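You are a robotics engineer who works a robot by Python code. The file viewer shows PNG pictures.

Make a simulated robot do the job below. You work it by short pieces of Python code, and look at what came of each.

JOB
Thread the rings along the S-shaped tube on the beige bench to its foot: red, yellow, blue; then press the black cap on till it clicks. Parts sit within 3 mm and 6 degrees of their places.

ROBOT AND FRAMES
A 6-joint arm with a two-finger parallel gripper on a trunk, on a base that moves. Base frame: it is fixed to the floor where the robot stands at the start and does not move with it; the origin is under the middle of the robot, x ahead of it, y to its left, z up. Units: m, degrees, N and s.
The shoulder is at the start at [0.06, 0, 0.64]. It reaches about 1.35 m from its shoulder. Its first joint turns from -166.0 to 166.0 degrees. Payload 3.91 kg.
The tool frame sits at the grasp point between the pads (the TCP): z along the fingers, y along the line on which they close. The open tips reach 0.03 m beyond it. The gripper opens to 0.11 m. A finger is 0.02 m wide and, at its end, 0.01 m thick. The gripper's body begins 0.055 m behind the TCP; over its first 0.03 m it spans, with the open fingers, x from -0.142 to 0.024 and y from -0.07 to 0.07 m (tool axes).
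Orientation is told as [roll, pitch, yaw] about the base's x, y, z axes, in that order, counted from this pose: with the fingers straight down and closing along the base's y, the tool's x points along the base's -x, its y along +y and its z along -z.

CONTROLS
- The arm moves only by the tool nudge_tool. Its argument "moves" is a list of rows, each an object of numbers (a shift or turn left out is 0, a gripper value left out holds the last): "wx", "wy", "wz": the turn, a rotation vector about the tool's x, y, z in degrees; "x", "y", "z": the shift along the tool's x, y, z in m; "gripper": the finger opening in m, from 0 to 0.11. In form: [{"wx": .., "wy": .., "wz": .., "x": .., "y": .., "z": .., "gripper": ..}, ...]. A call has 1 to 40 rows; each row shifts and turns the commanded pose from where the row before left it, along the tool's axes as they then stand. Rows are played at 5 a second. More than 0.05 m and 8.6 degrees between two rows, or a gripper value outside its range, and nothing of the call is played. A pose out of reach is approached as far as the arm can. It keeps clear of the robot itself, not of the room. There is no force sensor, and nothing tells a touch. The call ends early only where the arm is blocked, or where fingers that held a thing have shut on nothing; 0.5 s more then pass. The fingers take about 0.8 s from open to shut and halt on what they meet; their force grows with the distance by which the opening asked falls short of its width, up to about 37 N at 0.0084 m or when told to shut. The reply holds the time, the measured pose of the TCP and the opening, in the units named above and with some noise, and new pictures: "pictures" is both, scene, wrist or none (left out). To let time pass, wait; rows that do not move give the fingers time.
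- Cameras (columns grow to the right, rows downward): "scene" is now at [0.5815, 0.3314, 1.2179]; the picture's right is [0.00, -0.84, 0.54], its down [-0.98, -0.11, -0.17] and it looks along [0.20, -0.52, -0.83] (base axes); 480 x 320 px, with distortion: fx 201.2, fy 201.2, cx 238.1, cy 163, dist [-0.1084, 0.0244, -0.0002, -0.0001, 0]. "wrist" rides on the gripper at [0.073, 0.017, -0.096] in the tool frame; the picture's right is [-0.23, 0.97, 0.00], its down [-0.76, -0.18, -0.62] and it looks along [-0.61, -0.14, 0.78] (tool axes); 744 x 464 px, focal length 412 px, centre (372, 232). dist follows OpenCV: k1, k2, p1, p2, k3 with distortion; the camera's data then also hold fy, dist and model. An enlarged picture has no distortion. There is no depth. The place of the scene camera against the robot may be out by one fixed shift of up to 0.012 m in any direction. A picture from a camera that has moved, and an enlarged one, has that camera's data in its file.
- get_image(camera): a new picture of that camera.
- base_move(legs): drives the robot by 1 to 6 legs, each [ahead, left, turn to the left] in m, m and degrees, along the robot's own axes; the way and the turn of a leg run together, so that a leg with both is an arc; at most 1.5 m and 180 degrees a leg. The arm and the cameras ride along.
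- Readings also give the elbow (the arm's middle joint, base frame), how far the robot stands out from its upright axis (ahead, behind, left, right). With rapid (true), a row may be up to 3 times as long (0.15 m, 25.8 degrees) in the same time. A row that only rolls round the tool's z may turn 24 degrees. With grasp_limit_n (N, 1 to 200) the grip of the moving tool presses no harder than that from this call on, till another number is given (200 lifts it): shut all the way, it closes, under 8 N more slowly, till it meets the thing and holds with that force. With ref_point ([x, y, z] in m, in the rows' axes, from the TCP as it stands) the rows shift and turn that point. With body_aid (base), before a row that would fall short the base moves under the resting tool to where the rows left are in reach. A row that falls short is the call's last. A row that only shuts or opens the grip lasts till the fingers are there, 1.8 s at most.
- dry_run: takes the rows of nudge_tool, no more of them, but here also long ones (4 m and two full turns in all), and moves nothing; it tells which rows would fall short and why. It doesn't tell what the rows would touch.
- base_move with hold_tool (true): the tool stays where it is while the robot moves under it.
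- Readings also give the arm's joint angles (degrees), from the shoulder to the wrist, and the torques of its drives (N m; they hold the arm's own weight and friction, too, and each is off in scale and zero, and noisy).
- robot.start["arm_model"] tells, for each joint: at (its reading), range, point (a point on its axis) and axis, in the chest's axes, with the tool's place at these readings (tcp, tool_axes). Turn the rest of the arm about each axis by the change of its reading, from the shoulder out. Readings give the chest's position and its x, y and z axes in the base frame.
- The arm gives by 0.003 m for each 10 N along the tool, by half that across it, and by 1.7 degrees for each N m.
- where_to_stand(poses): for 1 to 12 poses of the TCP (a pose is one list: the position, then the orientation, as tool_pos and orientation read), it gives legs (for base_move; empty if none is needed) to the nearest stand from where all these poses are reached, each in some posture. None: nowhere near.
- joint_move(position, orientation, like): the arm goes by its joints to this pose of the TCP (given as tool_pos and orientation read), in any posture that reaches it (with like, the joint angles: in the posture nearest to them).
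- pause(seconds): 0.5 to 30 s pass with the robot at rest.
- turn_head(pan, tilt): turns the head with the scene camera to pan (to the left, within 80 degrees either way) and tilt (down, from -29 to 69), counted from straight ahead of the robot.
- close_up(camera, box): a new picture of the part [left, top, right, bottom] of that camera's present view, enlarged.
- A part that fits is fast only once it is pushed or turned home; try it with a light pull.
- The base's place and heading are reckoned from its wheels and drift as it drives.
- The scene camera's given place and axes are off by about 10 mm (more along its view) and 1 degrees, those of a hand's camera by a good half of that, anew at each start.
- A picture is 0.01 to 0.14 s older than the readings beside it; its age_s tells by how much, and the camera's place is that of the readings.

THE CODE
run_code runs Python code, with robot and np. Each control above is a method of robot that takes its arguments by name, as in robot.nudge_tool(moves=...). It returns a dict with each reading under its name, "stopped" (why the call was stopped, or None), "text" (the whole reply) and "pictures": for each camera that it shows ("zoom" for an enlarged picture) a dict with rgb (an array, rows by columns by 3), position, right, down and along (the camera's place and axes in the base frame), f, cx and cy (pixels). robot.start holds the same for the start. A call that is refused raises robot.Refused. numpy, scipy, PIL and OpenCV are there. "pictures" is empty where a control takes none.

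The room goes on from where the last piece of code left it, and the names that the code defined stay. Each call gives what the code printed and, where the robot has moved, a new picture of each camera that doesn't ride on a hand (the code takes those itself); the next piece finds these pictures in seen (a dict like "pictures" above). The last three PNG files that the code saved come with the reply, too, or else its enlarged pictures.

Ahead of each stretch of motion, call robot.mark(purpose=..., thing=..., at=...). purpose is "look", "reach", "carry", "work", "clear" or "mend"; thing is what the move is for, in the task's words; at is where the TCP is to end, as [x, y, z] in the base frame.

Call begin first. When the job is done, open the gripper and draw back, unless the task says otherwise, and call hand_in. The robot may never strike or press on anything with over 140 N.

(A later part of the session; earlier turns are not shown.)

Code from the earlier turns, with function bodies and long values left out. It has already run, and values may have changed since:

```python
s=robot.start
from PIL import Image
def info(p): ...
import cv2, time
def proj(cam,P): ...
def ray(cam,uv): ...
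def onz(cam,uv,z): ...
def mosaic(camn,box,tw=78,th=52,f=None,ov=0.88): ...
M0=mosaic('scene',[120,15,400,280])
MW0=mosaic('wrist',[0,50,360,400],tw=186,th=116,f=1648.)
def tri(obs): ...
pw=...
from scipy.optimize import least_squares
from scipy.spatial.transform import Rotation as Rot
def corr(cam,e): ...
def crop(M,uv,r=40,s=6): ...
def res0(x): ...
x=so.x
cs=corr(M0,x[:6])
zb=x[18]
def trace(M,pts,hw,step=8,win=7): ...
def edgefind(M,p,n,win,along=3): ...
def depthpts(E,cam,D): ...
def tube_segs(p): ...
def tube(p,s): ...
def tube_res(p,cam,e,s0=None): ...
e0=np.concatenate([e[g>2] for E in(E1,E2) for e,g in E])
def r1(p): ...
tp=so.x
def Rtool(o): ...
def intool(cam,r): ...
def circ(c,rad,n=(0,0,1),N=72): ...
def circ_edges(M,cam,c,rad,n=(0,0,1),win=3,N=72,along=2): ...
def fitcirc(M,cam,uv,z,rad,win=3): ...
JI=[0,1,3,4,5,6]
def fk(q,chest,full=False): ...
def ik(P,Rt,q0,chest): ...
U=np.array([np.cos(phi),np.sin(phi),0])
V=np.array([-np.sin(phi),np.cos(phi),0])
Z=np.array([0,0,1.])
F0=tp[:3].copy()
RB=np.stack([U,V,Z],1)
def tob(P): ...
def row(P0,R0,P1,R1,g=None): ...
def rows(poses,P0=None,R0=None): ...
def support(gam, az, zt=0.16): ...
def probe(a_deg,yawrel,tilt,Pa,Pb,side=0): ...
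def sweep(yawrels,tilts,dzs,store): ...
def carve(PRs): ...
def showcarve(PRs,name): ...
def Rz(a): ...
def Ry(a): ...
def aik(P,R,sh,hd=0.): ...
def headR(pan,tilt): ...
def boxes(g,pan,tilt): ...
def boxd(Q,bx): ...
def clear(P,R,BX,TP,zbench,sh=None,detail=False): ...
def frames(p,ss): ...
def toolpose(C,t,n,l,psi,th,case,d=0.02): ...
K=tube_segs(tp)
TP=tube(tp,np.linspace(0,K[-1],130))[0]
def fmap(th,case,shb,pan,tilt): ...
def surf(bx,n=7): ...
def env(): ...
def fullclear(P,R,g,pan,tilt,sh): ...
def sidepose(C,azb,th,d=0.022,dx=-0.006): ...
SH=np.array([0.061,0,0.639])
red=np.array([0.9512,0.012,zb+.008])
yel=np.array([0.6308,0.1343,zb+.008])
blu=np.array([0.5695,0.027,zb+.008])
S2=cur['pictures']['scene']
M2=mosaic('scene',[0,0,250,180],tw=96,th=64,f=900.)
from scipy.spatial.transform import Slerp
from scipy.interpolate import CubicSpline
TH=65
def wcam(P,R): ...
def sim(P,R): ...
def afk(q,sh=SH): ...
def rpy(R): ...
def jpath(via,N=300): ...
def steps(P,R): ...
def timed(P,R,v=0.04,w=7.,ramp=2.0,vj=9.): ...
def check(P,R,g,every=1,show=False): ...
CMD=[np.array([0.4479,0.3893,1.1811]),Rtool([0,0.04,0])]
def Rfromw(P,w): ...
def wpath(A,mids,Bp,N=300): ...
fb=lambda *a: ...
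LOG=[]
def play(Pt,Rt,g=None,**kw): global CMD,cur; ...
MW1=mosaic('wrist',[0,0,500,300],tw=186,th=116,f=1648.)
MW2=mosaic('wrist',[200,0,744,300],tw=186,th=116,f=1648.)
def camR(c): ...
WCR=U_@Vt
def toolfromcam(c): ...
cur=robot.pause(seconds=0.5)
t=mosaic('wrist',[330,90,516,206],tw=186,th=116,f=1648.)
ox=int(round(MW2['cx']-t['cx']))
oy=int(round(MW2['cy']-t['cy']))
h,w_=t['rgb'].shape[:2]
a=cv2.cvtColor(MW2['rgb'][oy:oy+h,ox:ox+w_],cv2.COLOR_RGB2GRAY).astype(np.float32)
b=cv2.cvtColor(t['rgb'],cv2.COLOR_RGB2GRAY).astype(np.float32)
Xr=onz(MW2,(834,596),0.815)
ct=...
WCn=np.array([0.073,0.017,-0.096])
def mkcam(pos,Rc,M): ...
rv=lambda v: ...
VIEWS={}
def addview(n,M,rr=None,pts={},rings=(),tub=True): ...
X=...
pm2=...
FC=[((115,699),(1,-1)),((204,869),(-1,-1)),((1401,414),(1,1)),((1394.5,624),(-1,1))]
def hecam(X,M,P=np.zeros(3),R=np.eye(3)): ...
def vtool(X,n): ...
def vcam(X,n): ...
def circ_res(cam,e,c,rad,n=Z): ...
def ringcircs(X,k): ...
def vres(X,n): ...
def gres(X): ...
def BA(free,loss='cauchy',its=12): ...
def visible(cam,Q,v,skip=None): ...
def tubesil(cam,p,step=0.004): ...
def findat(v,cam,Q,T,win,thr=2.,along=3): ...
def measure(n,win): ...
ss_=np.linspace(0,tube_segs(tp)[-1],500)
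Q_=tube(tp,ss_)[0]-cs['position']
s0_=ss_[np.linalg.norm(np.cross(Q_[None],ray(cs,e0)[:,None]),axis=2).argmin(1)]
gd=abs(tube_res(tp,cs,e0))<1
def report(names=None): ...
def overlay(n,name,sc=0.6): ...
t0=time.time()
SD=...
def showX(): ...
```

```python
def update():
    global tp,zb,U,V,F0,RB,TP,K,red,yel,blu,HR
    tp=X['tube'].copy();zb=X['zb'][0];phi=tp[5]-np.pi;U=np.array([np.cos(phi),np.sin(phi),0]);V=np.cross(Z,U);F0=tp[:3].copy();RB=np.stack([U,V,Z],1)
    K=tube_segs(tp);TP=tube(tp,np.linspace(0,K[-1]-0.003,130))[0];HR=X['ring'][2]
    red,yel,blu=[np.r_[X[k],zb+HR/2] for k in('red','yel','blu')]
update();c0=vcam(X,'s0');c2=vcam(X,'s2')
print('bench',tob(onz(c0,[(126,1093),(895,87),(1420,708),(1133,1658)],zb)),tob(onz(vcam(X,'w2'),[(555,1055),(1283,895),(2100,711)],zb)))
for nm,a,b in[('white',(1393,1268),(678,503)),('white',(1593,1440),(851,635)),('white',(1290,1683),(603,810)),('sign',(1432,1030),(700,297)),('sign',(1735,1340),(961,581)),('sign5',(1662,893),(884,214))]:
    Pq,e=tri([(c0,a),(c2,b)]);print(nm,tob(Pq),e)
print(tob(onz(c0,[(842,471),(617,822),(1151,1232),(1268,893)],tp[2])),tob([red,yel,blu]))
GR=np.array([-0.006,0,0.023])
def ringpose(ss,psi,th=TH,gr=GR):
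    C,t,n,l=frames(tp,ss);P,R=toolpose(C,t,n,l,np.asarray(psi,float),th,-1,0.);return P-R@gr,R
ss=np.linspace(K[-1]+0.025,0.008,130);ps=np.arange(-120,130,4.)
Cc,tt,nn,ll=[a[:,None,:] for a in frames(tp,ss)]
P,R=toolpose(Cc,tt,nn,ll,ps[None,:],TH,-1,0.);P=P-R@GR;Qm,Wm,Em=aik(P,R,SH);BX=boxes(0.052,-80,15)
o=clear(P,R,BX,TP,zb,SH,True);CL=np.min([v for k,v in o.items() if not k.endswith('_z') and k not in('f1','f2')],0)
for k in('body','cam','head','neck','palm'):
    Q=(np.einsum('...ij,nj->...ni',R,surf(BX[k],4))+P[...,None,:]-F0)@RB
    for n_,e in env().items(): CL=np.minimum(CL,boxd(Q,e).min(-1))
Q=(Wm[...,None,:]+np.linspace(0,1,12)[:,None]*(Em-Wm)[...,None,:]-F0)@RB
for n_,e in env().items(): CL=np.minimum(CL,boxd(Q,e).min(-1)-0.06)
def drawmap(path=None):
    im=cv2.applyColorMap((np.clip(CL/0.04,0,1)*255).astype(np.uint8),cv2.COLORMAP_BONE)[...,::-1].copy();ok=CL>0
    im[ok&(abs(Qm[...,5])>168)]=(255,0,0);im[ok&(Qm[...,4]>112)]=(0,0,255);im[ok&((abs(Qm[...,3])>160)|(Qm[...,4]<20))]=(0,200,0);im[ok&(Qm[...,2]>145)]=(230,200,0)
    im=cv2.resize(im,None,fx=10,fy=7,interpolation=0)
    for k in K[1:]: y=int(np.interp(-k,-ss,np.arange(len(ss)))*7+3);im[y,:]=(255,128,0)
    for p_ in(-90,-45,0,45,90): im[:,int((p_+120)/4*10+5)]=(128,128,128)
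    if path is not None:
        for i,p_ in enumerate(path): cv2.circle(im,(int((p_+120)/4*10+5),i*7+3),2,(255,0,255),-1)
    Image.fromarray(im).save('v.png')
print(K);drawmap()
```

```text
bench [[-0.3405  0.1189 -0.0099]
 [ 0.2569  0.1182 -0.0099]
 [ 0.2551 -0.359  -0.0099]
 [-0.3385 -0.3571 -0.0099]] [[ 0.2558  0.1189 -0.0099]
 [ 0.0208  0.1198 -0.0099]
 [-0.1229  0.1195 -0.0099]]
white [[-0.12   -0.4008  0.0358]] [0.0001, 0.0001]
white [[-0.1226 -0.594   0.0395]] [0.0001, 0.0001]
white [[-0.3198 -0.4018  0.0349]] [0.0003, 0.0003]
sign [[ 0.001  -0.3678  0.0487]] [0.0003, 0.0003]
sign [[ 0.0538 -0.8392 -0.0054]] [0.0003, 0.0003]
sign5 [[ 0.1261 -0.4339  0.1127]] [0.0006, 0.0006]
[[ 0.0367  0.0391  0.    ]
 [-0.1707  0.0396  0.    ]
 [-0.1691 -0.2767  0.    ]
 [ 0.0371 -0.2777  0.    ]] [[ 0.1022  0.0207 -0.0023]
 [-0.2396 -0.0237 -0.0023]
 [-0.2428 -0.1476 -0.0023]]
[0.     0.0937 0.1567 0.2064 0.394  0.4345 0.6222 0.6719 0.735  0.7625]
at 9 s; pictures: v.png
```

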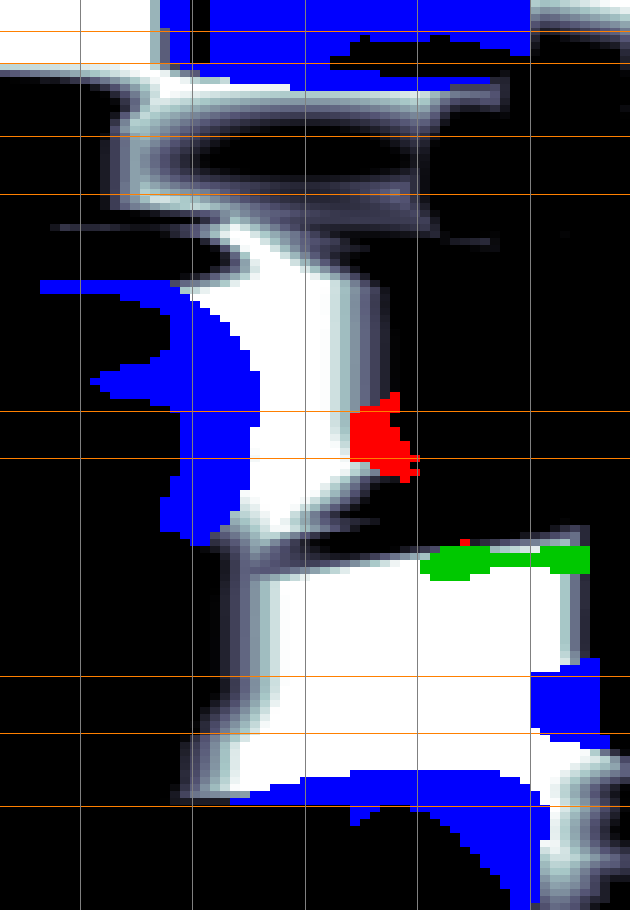

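```python
BE=[-0.3405,0.1198]
def env():
    I=np.eye(3);b=lambda lo,hi:((np.array(lo)+hi)/2,I,(np.array(hi)-lo)/2);z=zb-F0[2];Rs=Ry(np.radians(28))
    return {'bench':b([BE[0],-1.5,z-0.03],[0.257,BE[1],z]),'plate':b([-0.172,-0.28,z],[0.039,0.041,0]),'wall':b([0.26,-2,-1],[0.6,2,1]),'white':b([-0.325,-0.61,z],[-0.115,-0.395,0.042]),'wood':b([-0.34,-1.0,z],[-0.05,-0.6,0.1]),
     'sign':(np.array([0.05,-0.64,z])+Rs@[0.05,0,0.16],Rs,np.array([0.05,0.215,0.165])),'leg':b([-0.315,0.045,-0.8],[-0.265,0.1,z-0.02]),'box':b([-1.15,0.26,-0.8],[-0.66,1.2,-0.19])}
CL=np.min([v for k,v in o.items() if not k.endswith('_z') and k not in('f1','f2')],0)
for k in('body','cam','head','neck','palm'):
    Q=(np.einsum('...ij,nj->...ni',R,surf(BX[k],5))+P[...,None,:]-F0)@RB
    for n_,e in env().items(): CL=np.minimum(CL,boxd(Q,e).min(-1))
Q=(Wm[...,None,:]+np.linspace(0,1,12)[:,None]*(Em-Wm)[...,None,:]-F0)@RB
for n_,e in env().items(): CL=np.minimum(CL,boxd(Q,e).min(-1)-0.06)
kn_s=[0.0,0.06,0.10,0.157,0.206,0.26,0.315,0.36,0.43,0.50,0.56,0.622,0.672,0.735,0.80]
kn_p=[103,103,100,72,42,6,-20,-14,-4,-4,-18,-58,-76,-80,-80]
PSI=CubicSpline(kn_s,kn_p,bc_type='clamped');drawmap(PSI(ss))
sd_=np.linspace(K[-1]+0.025,0.0085,400);PT_,RT_=ringpose(sd_,PSI(sd_))
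check(PT_,RT_,0.052,12,True);check(PT_,RT_,0.052,2)
dp,da=steps(PT_,RT_);print(dp.sum(),da.sum())
```

```text
0 [-0.137 -0.258  0.242] [ 32.  -1. 106.  62.  96.  71.] [(0.026, 'f1'), (0.026, 'f2')]
12 [-0.137 -0.258  0.218] [ 32.  -1. 108.  62.  94.  69.] [(0.018, 'f1'), (0.018, 'f2')]
24 [-0.137 -0.258  0.195] [ 32.  -0. 110.  62.  93.  66.] [(0.018, 'f1'), (0.018, 'f2')]
36 [-0.139 -0.258  0.172] [ 32.  -4. 115.  64.  82.  41.] [(0.0112, 'f1'), (0.018, 'f2')]
48 [-0.131 -0.258  0.15 ] [ 33.  -6. 122.  75.  70.   5.] [(0.0072, 'f1'), (0.018, 'f2')]
60 [-0.113 -0.257  0.138] [ 33.  -6. 127.  90.  65. -34.] [(0.0083, 'f1'), (0.018, 'f2')]
72 [-0.09  -0.257  0.14 ] [ 32.  -4. 123.  83.  61. -32.] [(0.018, 'f1'), (0.018, 'f2')]
84 [-0.066 -0.255  0.143] [ 30.  -4. 118.  72.  56. -26.] [(0.0179, 'f1'), (0.018, 'f2')]
96 [-0.038 -0.253  0.147] [ 29.   3. 107.  53.  68. -31.] [(0.0155, 'f1'), (0.018, 'f2')]
108 [-0.014 -0.24   0.15 ] [ 25.   8.  98.  38.  75. -44.] [(0.0146, 'f1'), (0.018, 'f2')]
120 [ 0.003 -0.22   0.151] [ 21.  10.  92.  30.  78. -62.] [(0.0138, 'f1'), (0.018, 'f2')]
132 [ 0.012 -0.196  0.152] [ 19.  13.  88.  26.  82. -82.] [(0.0135, 'f1'), (0.018, 'f2')]
144 [ 0.013 -0.172  0.152] [  17.   16.   84.   24.   89. -100.] [(0.0133, 'f1'), (0.018, 'f2')]
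156 [ 0.005 -0.149  0.152] [  14.   18.   81.   20.   96. -118.] [(0.0133, 'f1'), (0.018, 'f2')]
168 [-0.011 -0.131  0.152] [  10.   20.   79.   15.  102. -136.] [(0.0133, 'f1'), (0.018, 'f2')]
180 [-0.033 -0.119  0.152] [   7.   20.   79.    7.  106. -155.] [(0.0133, 'f1'), (0.018, 'f2')]
192 [-0.056 -0.118  0.152] [   5.   18.   82.    5.  106. -155.] [(0.018, 'f1'), (0.018, 'f2')]
204 [-0.08  -0.118  0.152] [   5.   16.   84.    5.  105. -149.] [(0.0168, 'f2'), (0.018, 'f1')]
216 [-0.102 -0.116  0.152] [   6.   14.   88.   12.  104. -127.] [(0.0132, 'f2'), (0.018, 'f1')]
228 [-0.121 -0.106  0.151] [   6.   12.   91.   19.  102. -104.] [(0.0128, 'f2'), (0.018, 'f1')]
240 [-0.136 -0.091  0.151] [  7.   9.  95.  26.  94. -84.] [(0.0128, 'f2'), (0.018, 'f1')]
252 [-0.146 -0.07   0.152] [  5.   3. 101.  29.  78. -66.] [(0.0128, 'f2'), (0.0179, 'cam')]
264 [-0.149 -0.046  0.152] [ -1.  -2. 106.  18.  57. -40.] [(0.0131, 'f2'), (0.018, 'f1')]
276 [-0.143 -0.021  0.152] [-11.  -2. 106. -15.  51.   3.] [(0.0137, 'f2'), (0.018, 'f1')]
288 [-0.126  0.001  0.15 ] [-18.   6. 100. -40.  68.  35.] [(0.0146, 'f2'), (0.018, 'f1')]
300 [-0.1    0.013  0.147] [-20.  15.  91. -48.  90.  45.] [(0.0166, 'f2'), (0.018, 'f1')]
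312 [-0.077  0.016  0.143] [-20.  20.  89. -57.  98.  40.] [(0.018, 'f1'), (0.018, 'f2')]
324 [-0.053  0.018  0.14 ] [-19.  24.  88. -66. 104.  33.] [(0.017, 'f1'), (0.018, 'f2')]
336 [-0.028  0.018  0.136] [-18.  28.  82. -64. 108.  -5.] [(0.0099, 'f1'), (0.018, 'f2')]
348 [-0.01   0.018  0.121] [-16.  29.  79. -60. 108. -39.] [(0.0076, 'f1'), (0.0181, 'f2')]
360 [-0.004  0.018  0.1  ] [-15.  31.  78. -55. 108. -59.] [(0.0143, 'f1'), (0.018, 'f2')]
372 [-0.004  0.018  0.076] [-15.  31.  80. -54. 106. -57.] [(0.018, 'f1'), (0.018, 'f2')]
384 [-0.004  0.018  0.053] [-15.  32.  81. -54. 105. -55.] [(0.018, 'f1'), (0.018, 'f2')]
396 [-0.004  0.018  0.03 ] [-15.  33.  82. -53. 104. -53.] [(0.018, 'f1'), (0.018, 'f2')]
q [ -20.   -6.   77.  -66.   50. -156.] [ 33.  33. 127.  90. 109.  71.] clear [((0.0072, 48), 'f1'), ((0.0128, 228), 'f2'), ((0.0179, 252), 'cam'), ((0.0201, 396), 'head-bench'), ((0.0211, 396), 'neck-bench'), ((0.024, 240), 'palm')]
q [ -20.   -6.   77.  -66.   50. -156.] [ 33.  33. 127.  90. 109.  71.] clear [((0.007, 58), 'f1'), ((0.0128, 222), 'f2'), ((0.0151, 250), 'cam'), ((0.0184, 398), 'head-bench'), ((0.0198, 398), 'neck-bench'), ((0.0236, 242), 'palm')]
0.8087938085198172 631.2880328232555
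at 9 s; pictures: v.png
```

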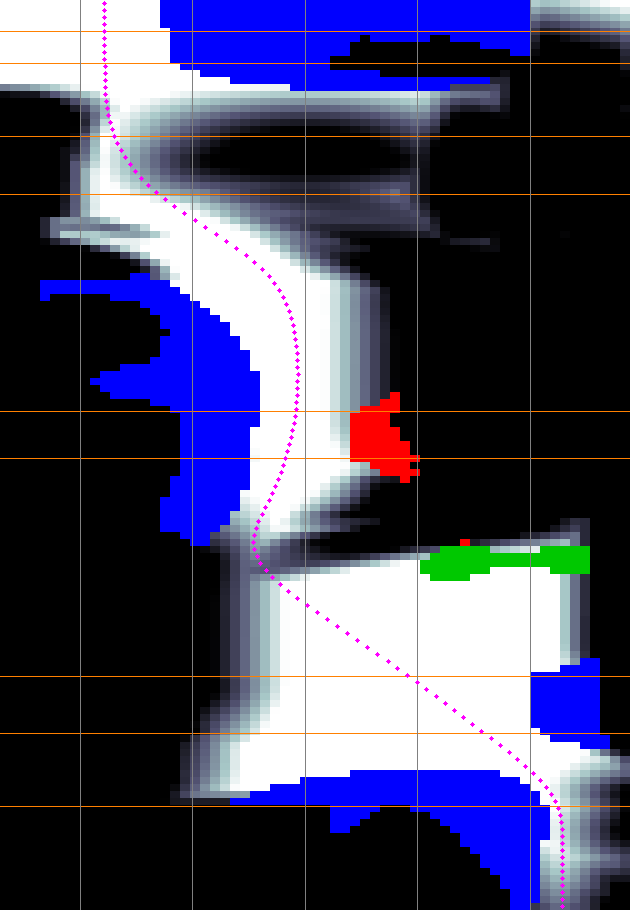

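```python
def sync():
    global CMD
    CMD=[np.array(cur['tool_pos'],float),Rtool(cur['orientation'])]
sync()
Pg,Rg=sidepose(red,114,TH,GR[2],GR[0]);print(fullclear(Pg,Rg,0.072,-80,15,SH)[1][:6])
Ppre=Pg+0.03*Z-0.006*Rg[:,2]
PA,RA=wpath(CMD,[(fb(0.045,0.062,0.18),None)],(Ppre,Rg))
Pt,Rt=timed(PA,RA,v=0.03,ramp=3);g=np.interp(np.arange(len(Pt)),[-1,4],[0.11,0.072]);check(Pt,Rt,g,1,True)
print(robot.dry_run(moves=rows(list(zip(Pt,Rt)),*CMD))['text'])
```

```text
[(0.0064, 'fore'), (0.0211, 'neck-bench'), (0.0224, 'body-bench'), (0.0242, 'palm-bench'), (0.0269, 'palm-plate'), (0.0299, 'head-bench')]
0 [-0.036  0.073  0.26 ] [-18.  23.  66. -42. 100. -33.] [(0.0853, 'f1'), (0.1412, 'f2')]
1 [-0.024  0.072  0.251] [-17.  24.  66. -43. 100. -34.] [(0.078, 'f1'), (0.1342, 'f2')]
2 [-0.006  0.07   0.235] [-17.  26.  65. -45.  99. -37.] [(0.0651, 'f1'), (0.126, 'f2')]
3 [0.016 0.067 0.215] [-16.  28.  65. -47.  99. -41.] [(0.0502, 'f1'), (0.1189, 'f2')]
4 [0.035 0.064 0.194] [-15.  30.  65. -49.  99. -45.] [(0.0397, 'f1'), (0.104, 'palm')]
5 [0.052 0.06  0.169] [-14.  31.  66. -51.  98. -48.] [(0.0314, 'f1'), (0.0859, 'palm')]
6 [0.064 0.057 0.143] [-14.  33.  67. -53.  98. -52.] [(0.0279, 'f1'), (0.0695, 'palm')]
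7 [0.074 0.053 0.116] [-14.  34.  68. -55.  98. -56.] [(0.0305, 'f1'), (0.0571, 'palm')]
8 [0.082 0.049 0.088] [-13.  36.  70. -57.  97. -59.] [(0.0353, 'f1'), (0.0483, 'fore')]
9 [0.088 0.045 0.064] [-13.  37.  71. -59.  97. -62.] [(0.0323, 'fore'), (0.0394, 'f1')]
10 [0.091 0.043 0.05 ] [-13.  37.  72. -60.  97. -64.] [(0.0235, 'fore'), (0.0419, 'f1')]
11 [0.093 0.042 0.045] [-13.  38.  72. -60.  97. -65.] [(0.0208, 'fore'), (0.0385, 'neck-bench')]
q [-18.  23.  65. -60.  97. -65.] [-13.  38.  72. -42. 100. -33.] clear [((0.0208, 11), 'fore'), ((0.0279, 6), 'f1'), ((0.0385, 11), 'neck-bench'), ((0.0427, 11), 'head-bench'), ((0.0437, 11), 'palm'), ((0.0544, 11), 'palm-plate')]
every row is in reach
at 9 s; pictures: scene
```

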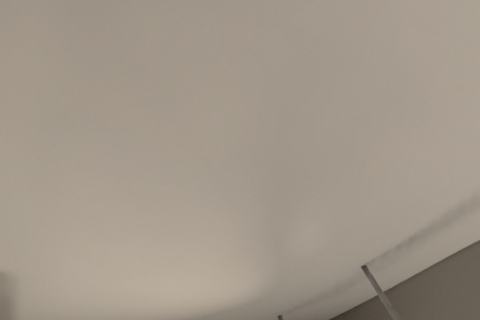

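```python
def foregap(P,R):
    ch=(cur['chest position'],cur['chest axes']);q,ok=ik(P+[-0.0028,-0.0007,0.001],R,aik(P,R,SH)[0],ch);_,_,J=fk(q,ch,True)
    a4=J[3][1];a5=J[4][1];Wc=J[4][0];n=np.cross(a5,a4);D=TP-Wc;L=np.stack([-D@a4,D@a5,D@n],1);d=np.hypot(L[:,1],L[:,2]);d[L[:,0]<-0.05]=9;i=d.argmin()
    return round(d[i]-0.008,4),L[i]
for az in(108,114,118,122): print(az,foregap(*sidepose(red,az,TH,GR[2],GR[0])),fullclear(*sidepose(red,az,TH,GR[2],GR[0]),0.072,-80,15,SH)[1][:3])
print('foot',foregap(PT_[-1],RT_[-1]))
for rr in(s,LOG[0][1],cur):
    ch=(rr['chest position'],rr['chest axes']);_,_,J=fk(np.array(rr['joint angles'])[JI],ch,True);print(rr['stands out'],J[4],J[3][1])
M4=S2;Image.fromarray(np.clip(cv2.resize(S2['rgb'][220:320,0:300],None,fx=5,fy=5,interpolation=cv2.INTER_CUBIC)*1.8,0,255).astype(np.uint8)).save('v.png')
ch=(s['chest position'],s['chest axes']);_,_,J=fk(np.array(s['joint angles'])[JI],ch,True);cS=corr(S2,X['vs2']);print(proj(cS,[J[1][0],J[2][0],J[2][0]-0.07*J[2][1],J[4][0]-0.3*J[3][1]]))
```

```text
108 (np.float64(0.0817), array([0.2502, 0.0157, 0.0883])) [(0.001, 'fore'), (0.0224, 'body-bench'), (0.0242, 'palm-bench')]
114 (np.float64(0.0855), array([0.2304, 0.016 , 0.0921])) [(0.0064, 'fore'), (0.0211, 'neck-bench'), (0.0224, 'body-bench')]
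118 (np.float64(0.087), array([0.217 , 0.0161, 0.0936])) [(0.009, 'fore'), (0.0158, 'neck-bench'), (0.0214, 'palm-plate')]
122 (np.float64(0.0876), array([0.2034, 0.0159, 0.0942])) [(0.0104, 'neck-bench'), (0.0106, 'fore'), (0.0169, 'palm-plate')]
foot (np.float64(0.1088), array([ 0.1825, -0.0097,  0.1164]))
[0.591, 0.305, 0.46, 0.305] (array([0.4447, 0.3876, 1.3871]), array([-0.7099,  0.7043,  0.0017])) [0.6907 0.6956 0.1976]
[0.695, 0.305, 0.391, 0.305] (array([0.5614, 0.325 , 1.3551]), array([-0.4954,  0.8307, -0.2541])) [0.8299 0.539  0.144 ]
[0.984, 0.305, 0.324, 0.305] (array([0.8369, 0.2505, 1.2268]), array([-0.218 ,  0.7185, -0.6605])) [0.9514 0.3072 0.0203]
[[ 27.0424 279.1473]
 [230.7279 339.7769]
 [235.875  301.8736]
 [291.788  453.9455]]
at 9 s; pictures: v.png
```

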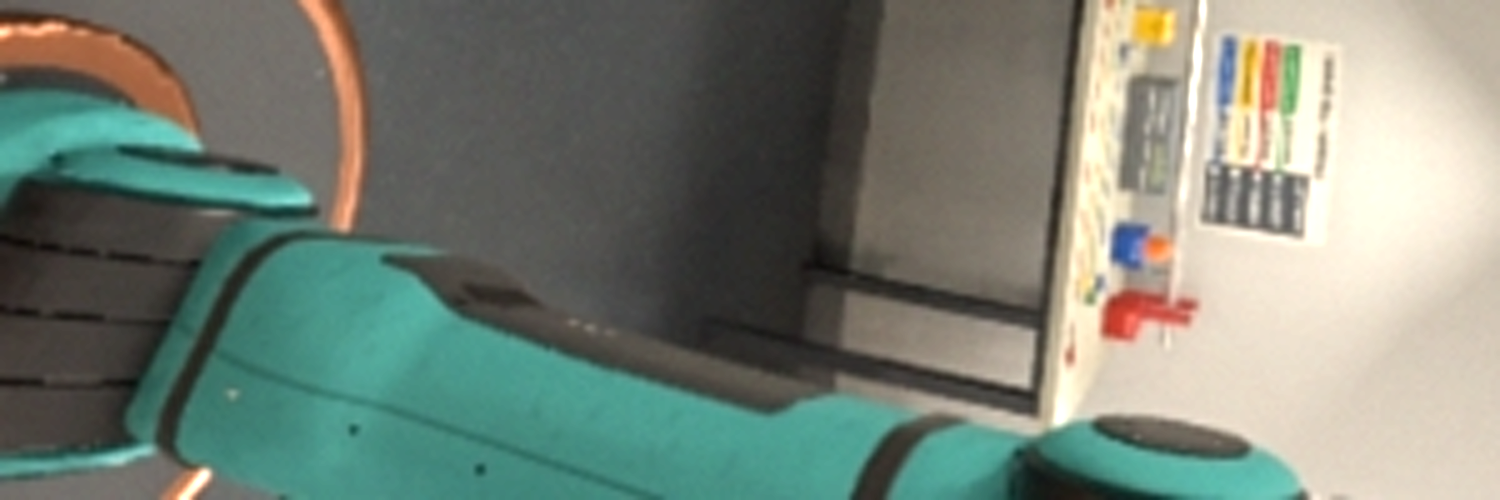

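```python
robot.mark(purpose='reach',thing='red ring',at=Pg.tolist())
play(Pt,Rt,g)
def snap(n,box=(100,0,744,330),f=1236.,rings=(),tub=True,held=None,pts={}):
    k=f/412.;M=mosaic('wrist',list(box),tw=744/k,th=464/k,f=f);M['r']=cur;addview(n,M,cur,pts,rings,tub)
    if held is not None: VIEWS[n]['held']=held
    return M
snap('w3',rings=['red']);overlay('w3','v.png',0.8);
```

```text
12 rows; t 11.9 stopped None err mm [-0.4  0.4  0.3] deg [ 0.19 -0.1  -0.29] grip 0.0719 q [-13.0, 37.0, 0.0, 72.4, -60.2, 96.7, -64.4] tq [-0.27, -58.74, 0.46, -15.84, -1.28, 0.37, 0.07] base [0.001, 0.0012, -0.0]
{"joints allow a turn about the tool's z of": [230.0, -100.0]}
at 12 s; pictures: scene, v.png
```

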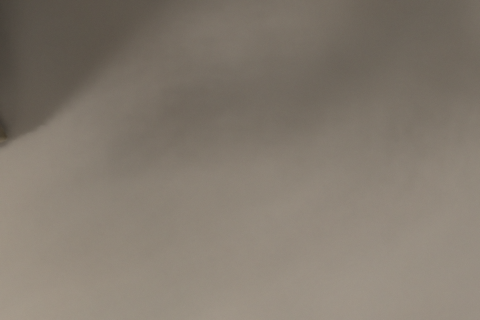

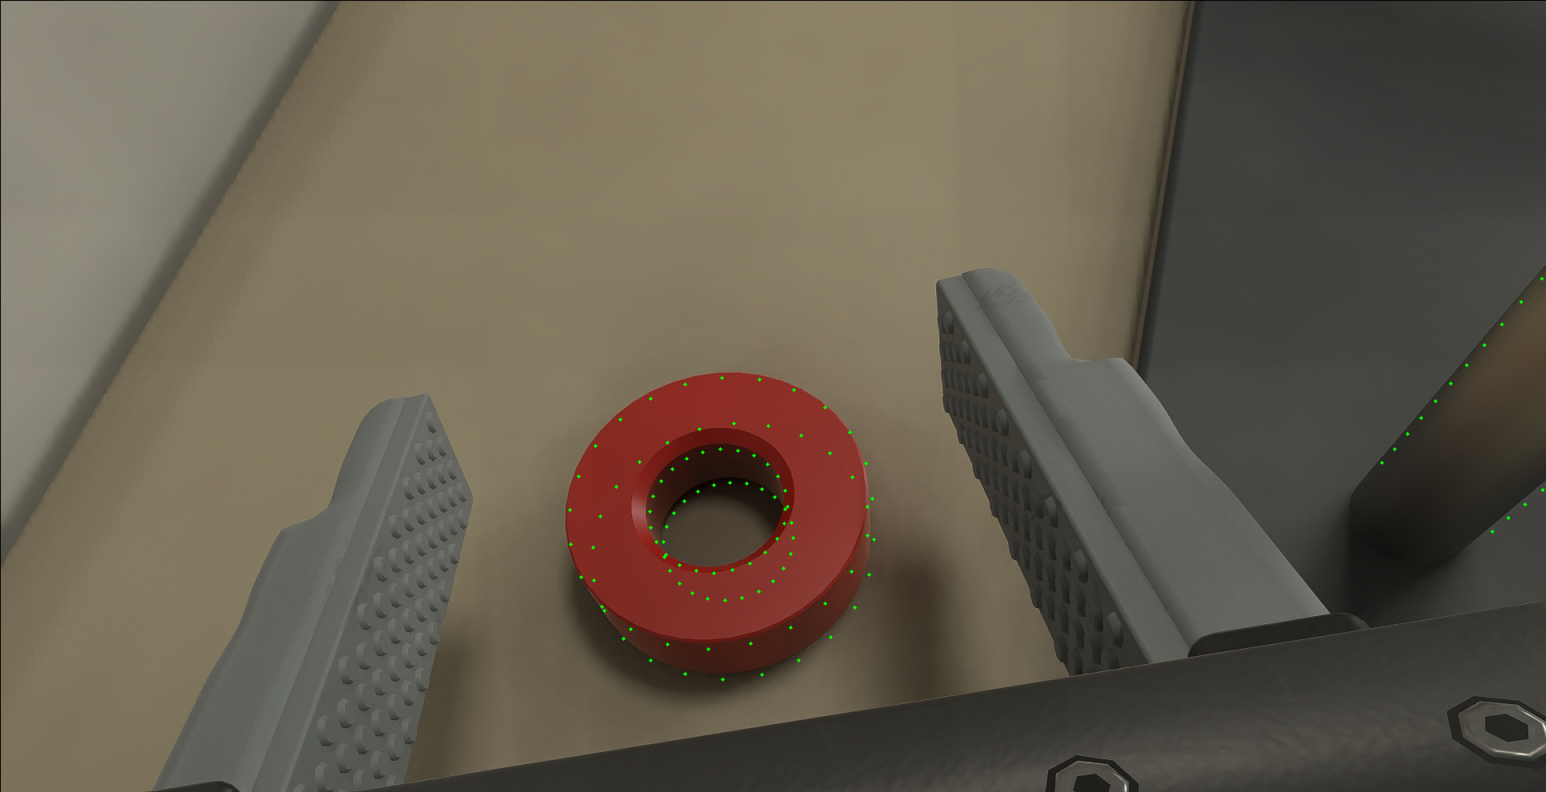

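```python
VIEWS['w3']['rc']={'red':tuple(proj(vcam(X,'w3'),ringcircs(X,'red')['to'][0])[0]+[-3,-9])}
BA(['vw3','he'],loss='lin')
for win in(7,5,3):
    measure('w3',win);SD=BA(list(X))
report();showX();update()
c=hecam(X,VIEWS['w3']['M']);a,b,z=X['fin'];print(proj(c,[[a,-b+0.01895,z],[-a,-b+0.01895,z],[a,b-0.01895,z]])*0.8)
P,R=vtool(X,'w3');print(R.T@(red-P))
overlay('w3','v.png',0.8);
```

```text
s0 [ 13.8   7.1   6.5 -25.1 -17.  -10.8] tube:348/0.12 redto:48/0.18 redti:32/0.14 redbo:20/0.21 redbi:7/0.06 yelto:48/0.18 yelti:32/0.16 yelbo:17/0.05 yelbi:11/0.09 bluto:48/0.12 bluti:32/0.11 blubo:19/0.05 blubi:10/0.10
s2 [  7.7   3.4   9.3 -25.5 -18.2 -10.7] tube:98/0.11
w0 [ 0.1  0.  -0.3  0.8  0.1 -0.2] tube:23/0.06 bluto:48/0.09 bluti:32/0.06 blubo:20/0.07 blubi:10/0.05
w1 [-0.1  0.2  0.4 -0.1 -0.3  0.7] tube:247/0.14 redto:32/0.13 redti:28/0.11 redbo:19/0.08 redbi:6/0.42 yelto:28/0.12 yelti:22/0.12 yelbo:5/0.34 yelbi:10/0.09
w2 [ 0.  -0.4  0.  -0.6  0.4 -0.3] tube:73/0.20 redto:48/0.11 redti:32/0.11 redbo:18/0.07 redbi:11/0.11
w3 [-0.1  0.2 -0.1 -0.  -0.   0.3] tube:13/0.11 redto:48/0.16 redti:32/0.07 redbo:8/0.17 redbi:12/0.12
he [-0.0023 -0.0052 -0.0019 -0.0024 -0.0052  0.0065] [0.5 0.2 1.1 1.3 1.4 1. ]
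tube [0.8502 0.0308 0.8107 0.134  0.04   2.6419 0.0498 0.0598 3.135  0.0407 0.0599 3.1343 0.0498 0.0402 0.0274 0.016 ] [0.4 0.7 1.1 0.6 0.4 2.  0.3 0.1 2.3 0.4 0.1 2.7 0.3 0.3 0.4 0. ]
zb [0.8007] [1.]
ring [0.0259 0.0119 0.0152 0.0016] [0.  0.  0.1 0. ]
red [ 0.9501 -0.0004] [0.5 0.9]
yel [0.6287 0.1247] [0.4 0.5]
blu [0.5664 0.0174] [0.4 0.5]
fin [0.0096 0.0551 0.0291] [0.1 0.3 0.9]
ob [0.0003 0.0006 0.0017] [1.4 1.4 1.8]
zp [-0.0001  0.0004] [0.5 0.2]
[[429.3997 392.7153]
 [474.8133 497.9786]
 [934.4195 280.7318]]
[-0.0324 -0.001   0.0424]
at 12 s; pictures: v.png
```

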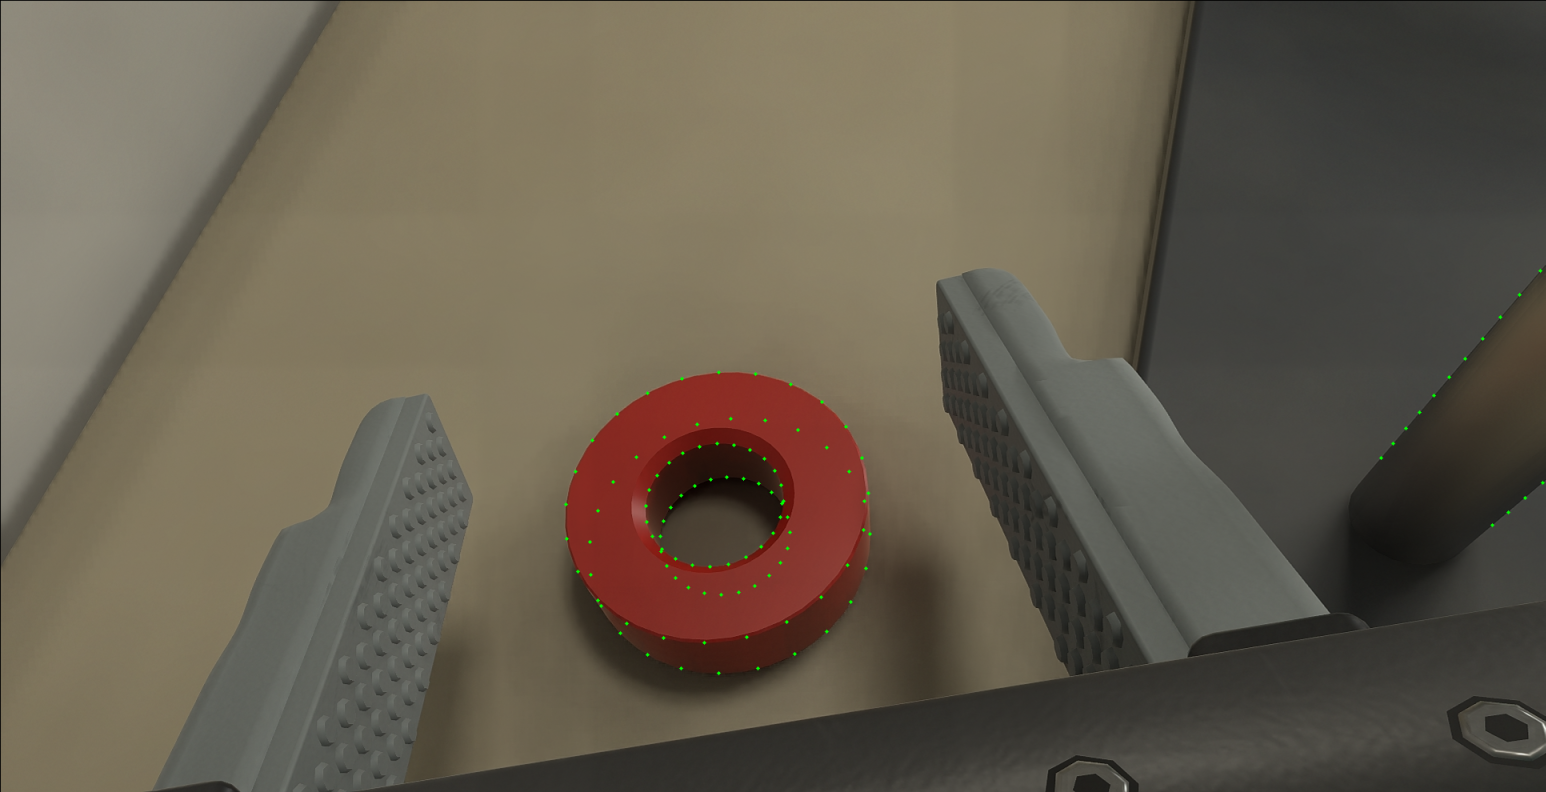

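```python
GR=np.array([-0.0062,0,0.022])
def line(A,Bp,N=60):
    u=np.linspace(0,1,N);return A[0]+u[:,None]*(Bp[0]-A[0]),Slerp([0,1],Rot.from_matrix([A[1],Bp[1]]))(u).as_matrix()
def sync(n=None):
    global CMD
    CMD=list(vtool(X,n)) if n else [np.array(cur['tool_pos'],float),rv(X['ob'])@Rtool(cur['orientation'])]
sync('w3');Pg,Rg=sidepose(red,114,TH,GR[2],GR[0])
Pt,Rt=timed(*line(CMD,(Pg,Rg)),v=0.01,ramp=2)
Pt=np.r_[Pt,[Pg,Pg]];Rt=np.r_[Rt,[Rg,Rg]]
robot.mark(purpose='reach',thing='red ring',at=Pg.tolist())
play(Pt,Rt,[None]*(len(Pt)-1)+[0.0],grasp_limit_n=30)
M=snap('g1',tub=False);Image.fromarray(M['rgb']).save('v.png');G1=VIEWS.pop('g1');X.pop('vg1')
```

```text
8 rows; t 14.1 stopped None err mm [-0.7 -0.3 -0.1] deg [-0.09  0.18  0.27] grip 0.0501 q [-12.6, 37.7, 0.0, 74.7, -60.5, 94.7, -62.4] tq [-0.31, -60.53, 0.98, -14.55, -1.38, 0.56, -0.05] base [0.001, 0.0012, -0.0]
{"joints allow a turn about the tool's z of": [230.0, -110.0]}
at 14 s; pictures: scene, v.png
```

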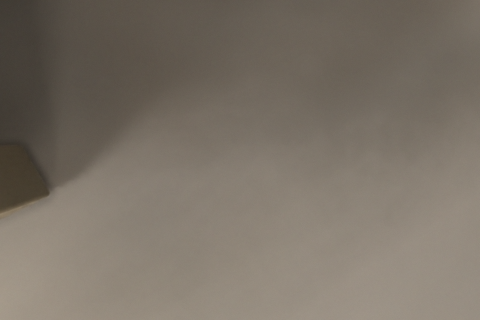

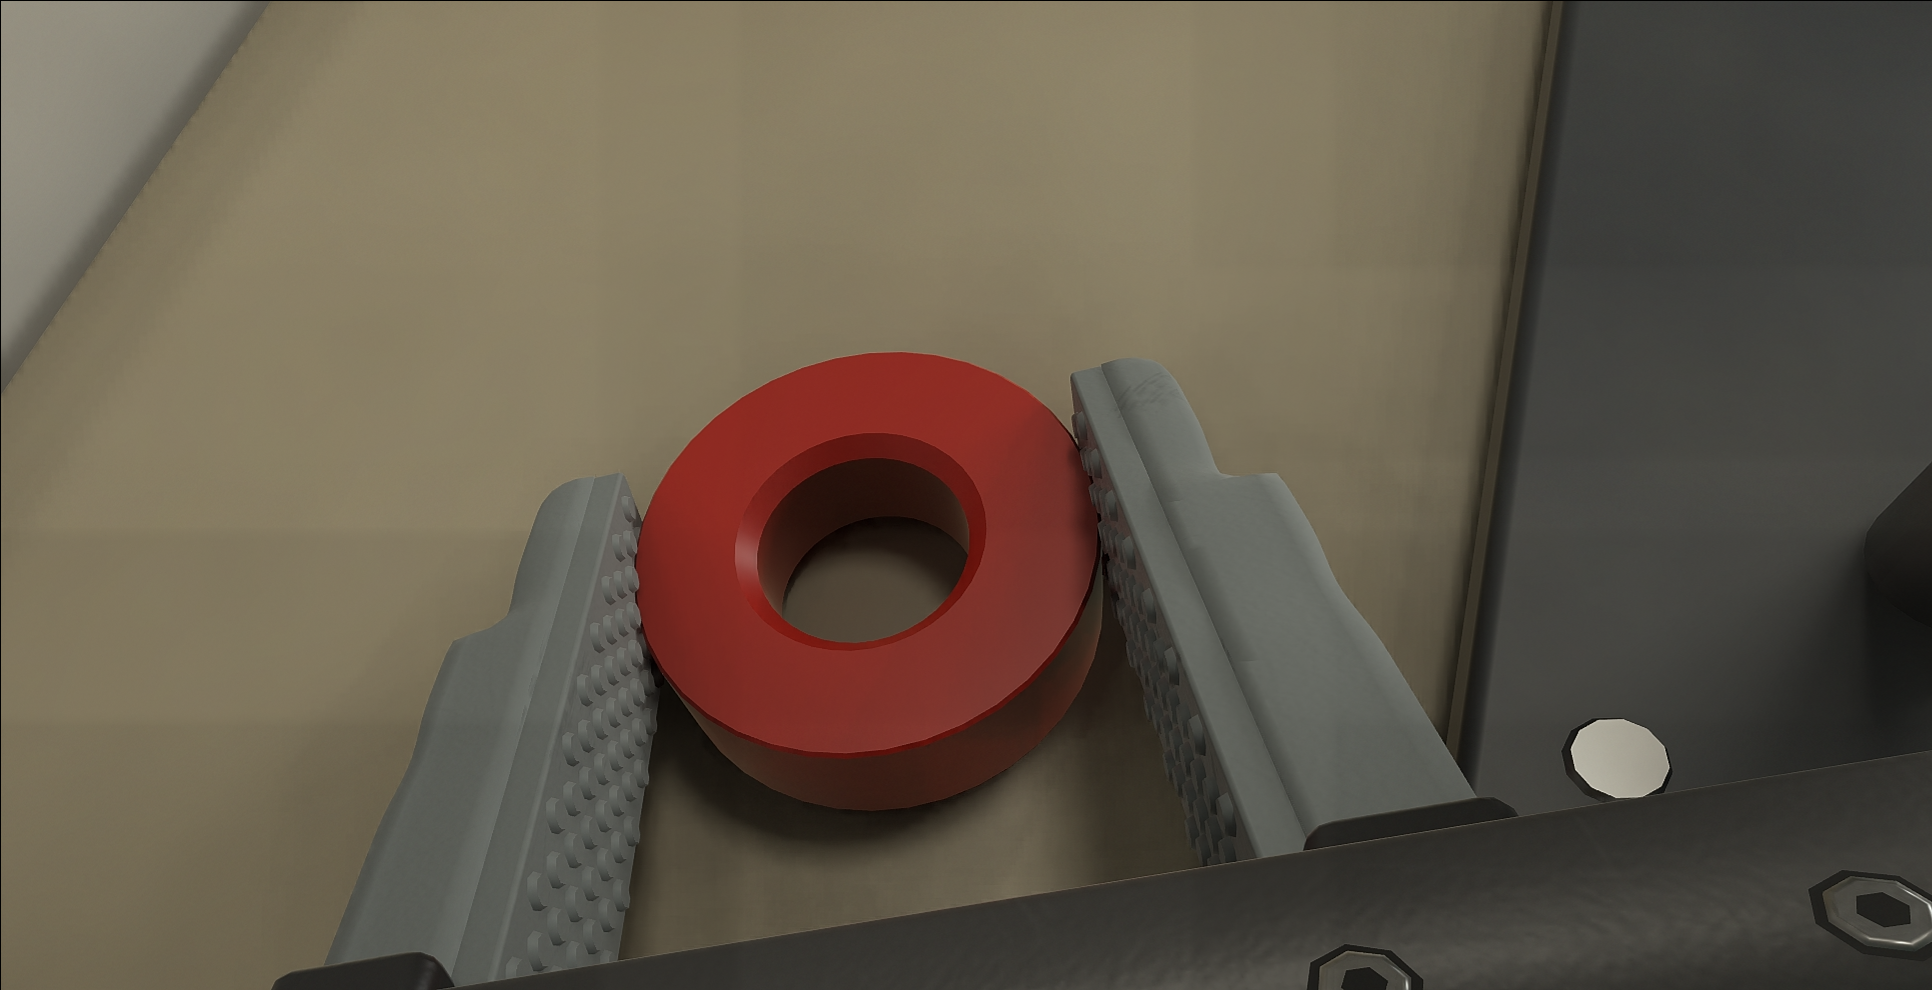

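```python
A0=np.array([np.sin(np.radians(TH)),0,-np.cos(np.radians(TH))])
def heldfit(M,g,c=None,a=None,tubemask=None,wins=(12,6,3)):
    cam=hecam(X,M);c=GR.copy() if c is None else c.copy();a=A0.copy() if a is None else a.copy();ro,ri,h,ch=X['ring']
    spec={'to':(h/2,ro),'ti':(h/2-ch,ri),'bo':(-h/2,ro),'bi':(-h/2+ch,ri)};v={'M':M}
    for win in wins:
        E={}
        for k,(dz,rad) in spec.items():
            cc=c+a*dz;Q=circ(cc,rad,a,48);T=np.cross(a,Q-cc);fc=((Q-cc)*(cam['position']-Q)).sum(1)/rad/np.linalg.norm(cam['position']-cc)
            m=abs(Q[:,1])<g/2-0.002
            if k=='to': m&=fc<-0.05
            if k=='bo': m&=fc>0.15
            if k=='bi':
                ct_=c+a*spec['ti'][0];q=Q+(cam['position']-Q)*(((ct_-cc)@a)/((cam['position']-cc)@a));m&=np.linalg.norm(q-ct_,axis=1)<rad-0.0015
            if tubemask is not None:
                D=Q-cam['position'];L=np.linalg.norm(D,axis=1);d=D/L[:,None];T_=tubemask-cam['position'];al=d@T_.T;pe=np.sqrt(np.maximum((T_**2).sum(1)[None]-al**2,0));m&=~((pe<0.0097)&(al<L[:,None]+0.006)).any(1)
            if m.any(): e,ok=findat(v,cam,Q[m],T[m],win,along=3);E[k]=e[ok]
        def f(y):
            aa=rv([0,y[3],0])@(a+[0,y[4],0]);aa/=np.linalg.norm(aa)
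            return np.concatenate([circ_res(cam,e,c+y[:3]+aa*spec[k][0],spec[k][1],aa) for k,e in E.items() if len(e)]),aa
        so=least_squares(lambda y:f(y)[0],np.zeros(5),x_scale=[.001]*3+[.03]*2,loss='cauchy',f_scale=max(0.7,win/4));a2=f(so.x)[1];c=c+so.x[:3];a=a2
    print('held',(c*1000).round(2),'theta',round(np.degrees(np.arctan2(a[0],-a[2])),1),'side',round(np.degrees(a[1]),1),'n',len(so.fun),'res',np.median(abs(so.fun)).round(2))
    return c,a
HELD=heldfit(G1['M'],0.05)
def ringclear(P,R,held):
    c,a=held;pts=np.concatenate([circ(c+a*dz,0.026,a,16) for dz in(-.008,.008)]);Q=np.einsum('nij,kj->nki',R,pts)+P[:,None]
    return np.linalg.norm(Q[:,:,None]-TP,axis=-1).min((1,2))-0.008
sync()
Ptip,Rtip=[a[0] for a in ringpose([K[-1]+0.022],[PSI(K[-1])],gr=HELD[0])]
PA,RA=wpath(CMD,[(CMD[0]+0.05*Z,CMD[1]),(fb(0.085,0.02,0.17),None),(fb(0.02,-0.08,0.265),None),(fb(-0.1,-0.22,0.28),None)],(Ptip,Rtip))
Pt,Rt=timed(PA,RA,v=0.035,ramp=3);check(Pt,Rt,0.052,2,True);print(ringclear(Pt,Rt,HELD).round(3))
print(robot.dry_run(moves=rows(list(zip(Pt,Rt)),*CMD))['text'])
```

```text
held [-5.95 -0.16 21.62] theta 65.0 side 0.1 n 96 res 0.09
0 [0.095 0.036 0.018] [-13.  38.  74. -61.  95. -63.] [(0.0071, 'fore'), (0.0213, 'neck-bench')]
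2 [0.095 0.036 0.064] [-13.  37.  71. -61.  97. -66.] [(0.0247, 'fore'), (0.0383, 'palm')]
4 [0.092 0.031 0.132] [-12.  34.  68. -59.  97. -64.] [(0.0496, 'palm'), (0.0518, 'f1')]
6 [0.079 0.01  0.19 ] [-11.  30.  66. -52.  97. -58.] [(0.0625, 'f1'), (0.0671, 'palm')]
8 [ 0.06  -0.021  0.225] [ -9.  26.  66. -44.  97. -51.] [(0.0749, 'f1'), (0.0887, 'palm')]
10 [ 0.04  -0.051  0.248] [ -6.  22.  67. -36.  97. -42.] [(0.09, 'f1'), (0.1132, 'palm')]
12 [ 0.021 -0.079  0.265] [ -4.  19.  68. -28.  97. -34.] [(0.0932, 'f1'), (0.1218, 'f2')]
14 [ 0.001 -0.105  0.277] [ -1.  16.  70. -20.  97. -25.] [(0.0992, 'f1'), (0.1182, 'f2')]
16 [-0.017 -0.128  0.286] [  2.  13.  72. -12.  96. -17.] [(0.1082, 'f1'), (0.1192, 'f2')]
18 [-0.034 -0.148  0.292] [ 6. 11. 74. -4. 96. -8.] [(0.1173, 'f1'), (0.1229, 'f2')]
20 [-0.05  -0.166  0.294] [ 9.  9. 76.  4. 96.  1.] [(0.1086, 'f2'), (0.1248, 'f1')]
22 [-0.065 -0.182  0.294] [12.  7. 79. 12. 96. 10.] [(0.0842, 'f2'), (0.1191, 'f1')]
24 [-0.078 -0.197  0.292] [15.  5. 82. 19. 96. 18.] [(0.0633, 'f2'), (0.1099, 'f1')]
26 [-0.09  -0.209  0.287] [19.  4. 85. 26. 96. 27.] [(0.0471, 'f2'), (0.1008, 'f1')]
28 [-0.101 -0.221  0.28 ] [22.  3. 89. 34. 96. 35.] [(0.0341, 'f2'), (0.0896, 'f1')]
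30 [-0.11  -0.23   0.271] [24.  2. 93. 40. 96. 44.] [(0.0217, 'f2'), (0.0748, 'f1')]
32 [-0.119 -0.239  0.261] [27.  1. 97. 47. 96. 52.] [(0.0191, 'f2'), (0.0593, 'f1')]
34 [-0.127 -0.247  0.251] [ 29.  -0. 101.  54.  95.  60.] [(0.0187, 'f2'), (0.0436, 'f1')]
36 [-0.134 -0.254  0.242] [ 31.  -1. 105.  60.  95.  68.] [(0.0221, 'f2'), (0.0293, 'f1')]
38 [-0.137 -0.256  0.238] [ 32.  -1. 106.  62.  95.  71.] [(0.0239, 'f2'), (0.0242, 'f1')]
q [-13.  -1.  66. -61.  95. -66.] [ 32.  38. 106.  62.  97.  71.] clear [((0.0071, 0), 'fore'), ((0.0187, 34), 'f2'), ((0.0213, 0), 'neck-bench'), ((0.0242, 38), 'f1'), ((0.0275, 0), 'body-bench'), ((0.0278, 0), 'head-bench')]
[0.071 0.071 0.071 0.07  0.069 0.071 0.075 0.08  0.085 0.092 0.1   0.095 0.092 0.09  0.091 0.093 0.096 0.1   0.104 0.108 0.108 0.098 0.09  0.081 0.073 0.066
 0.059 0.051 0.043 0.036 0.029 0.024 0.02  0.019 0.018 0.019 0.021 0.023 0.023]
every row is in reach
at 14 s; pictures: scene
```

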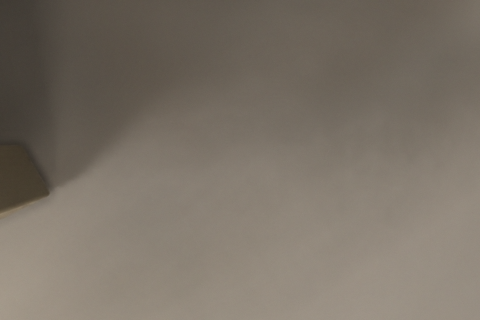

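```python
robot.mark(purpose='carry',thing='red ring',at=Ptip.tolist())
play(Pt,Rt)
snap('w4',box=(0,0,744,330),held=HELD);overlay('w4','v.png',0.8);print(cur['stands out'])
```

```text
39 rows; t 23.0 stopped None err mm [ 0.4  2.2 -1.7] deg [-0.16  0.14 -0.11] grip 0.0501 q [31.8, -1.4, 0.0, 106.5, 62.4, 95.0, 70.7] tq [0.51, -23.48, 1.13, -14.81, 1.06, 0.52, 0.12] base [0.001, 0.0012, -0.0]
{"joints allow a turn about the tool's z of": [100.0, -240.0]}
[0.652, 0.305, 0.305, 0.371]
at 23 s; pictures: scene, v.png
```

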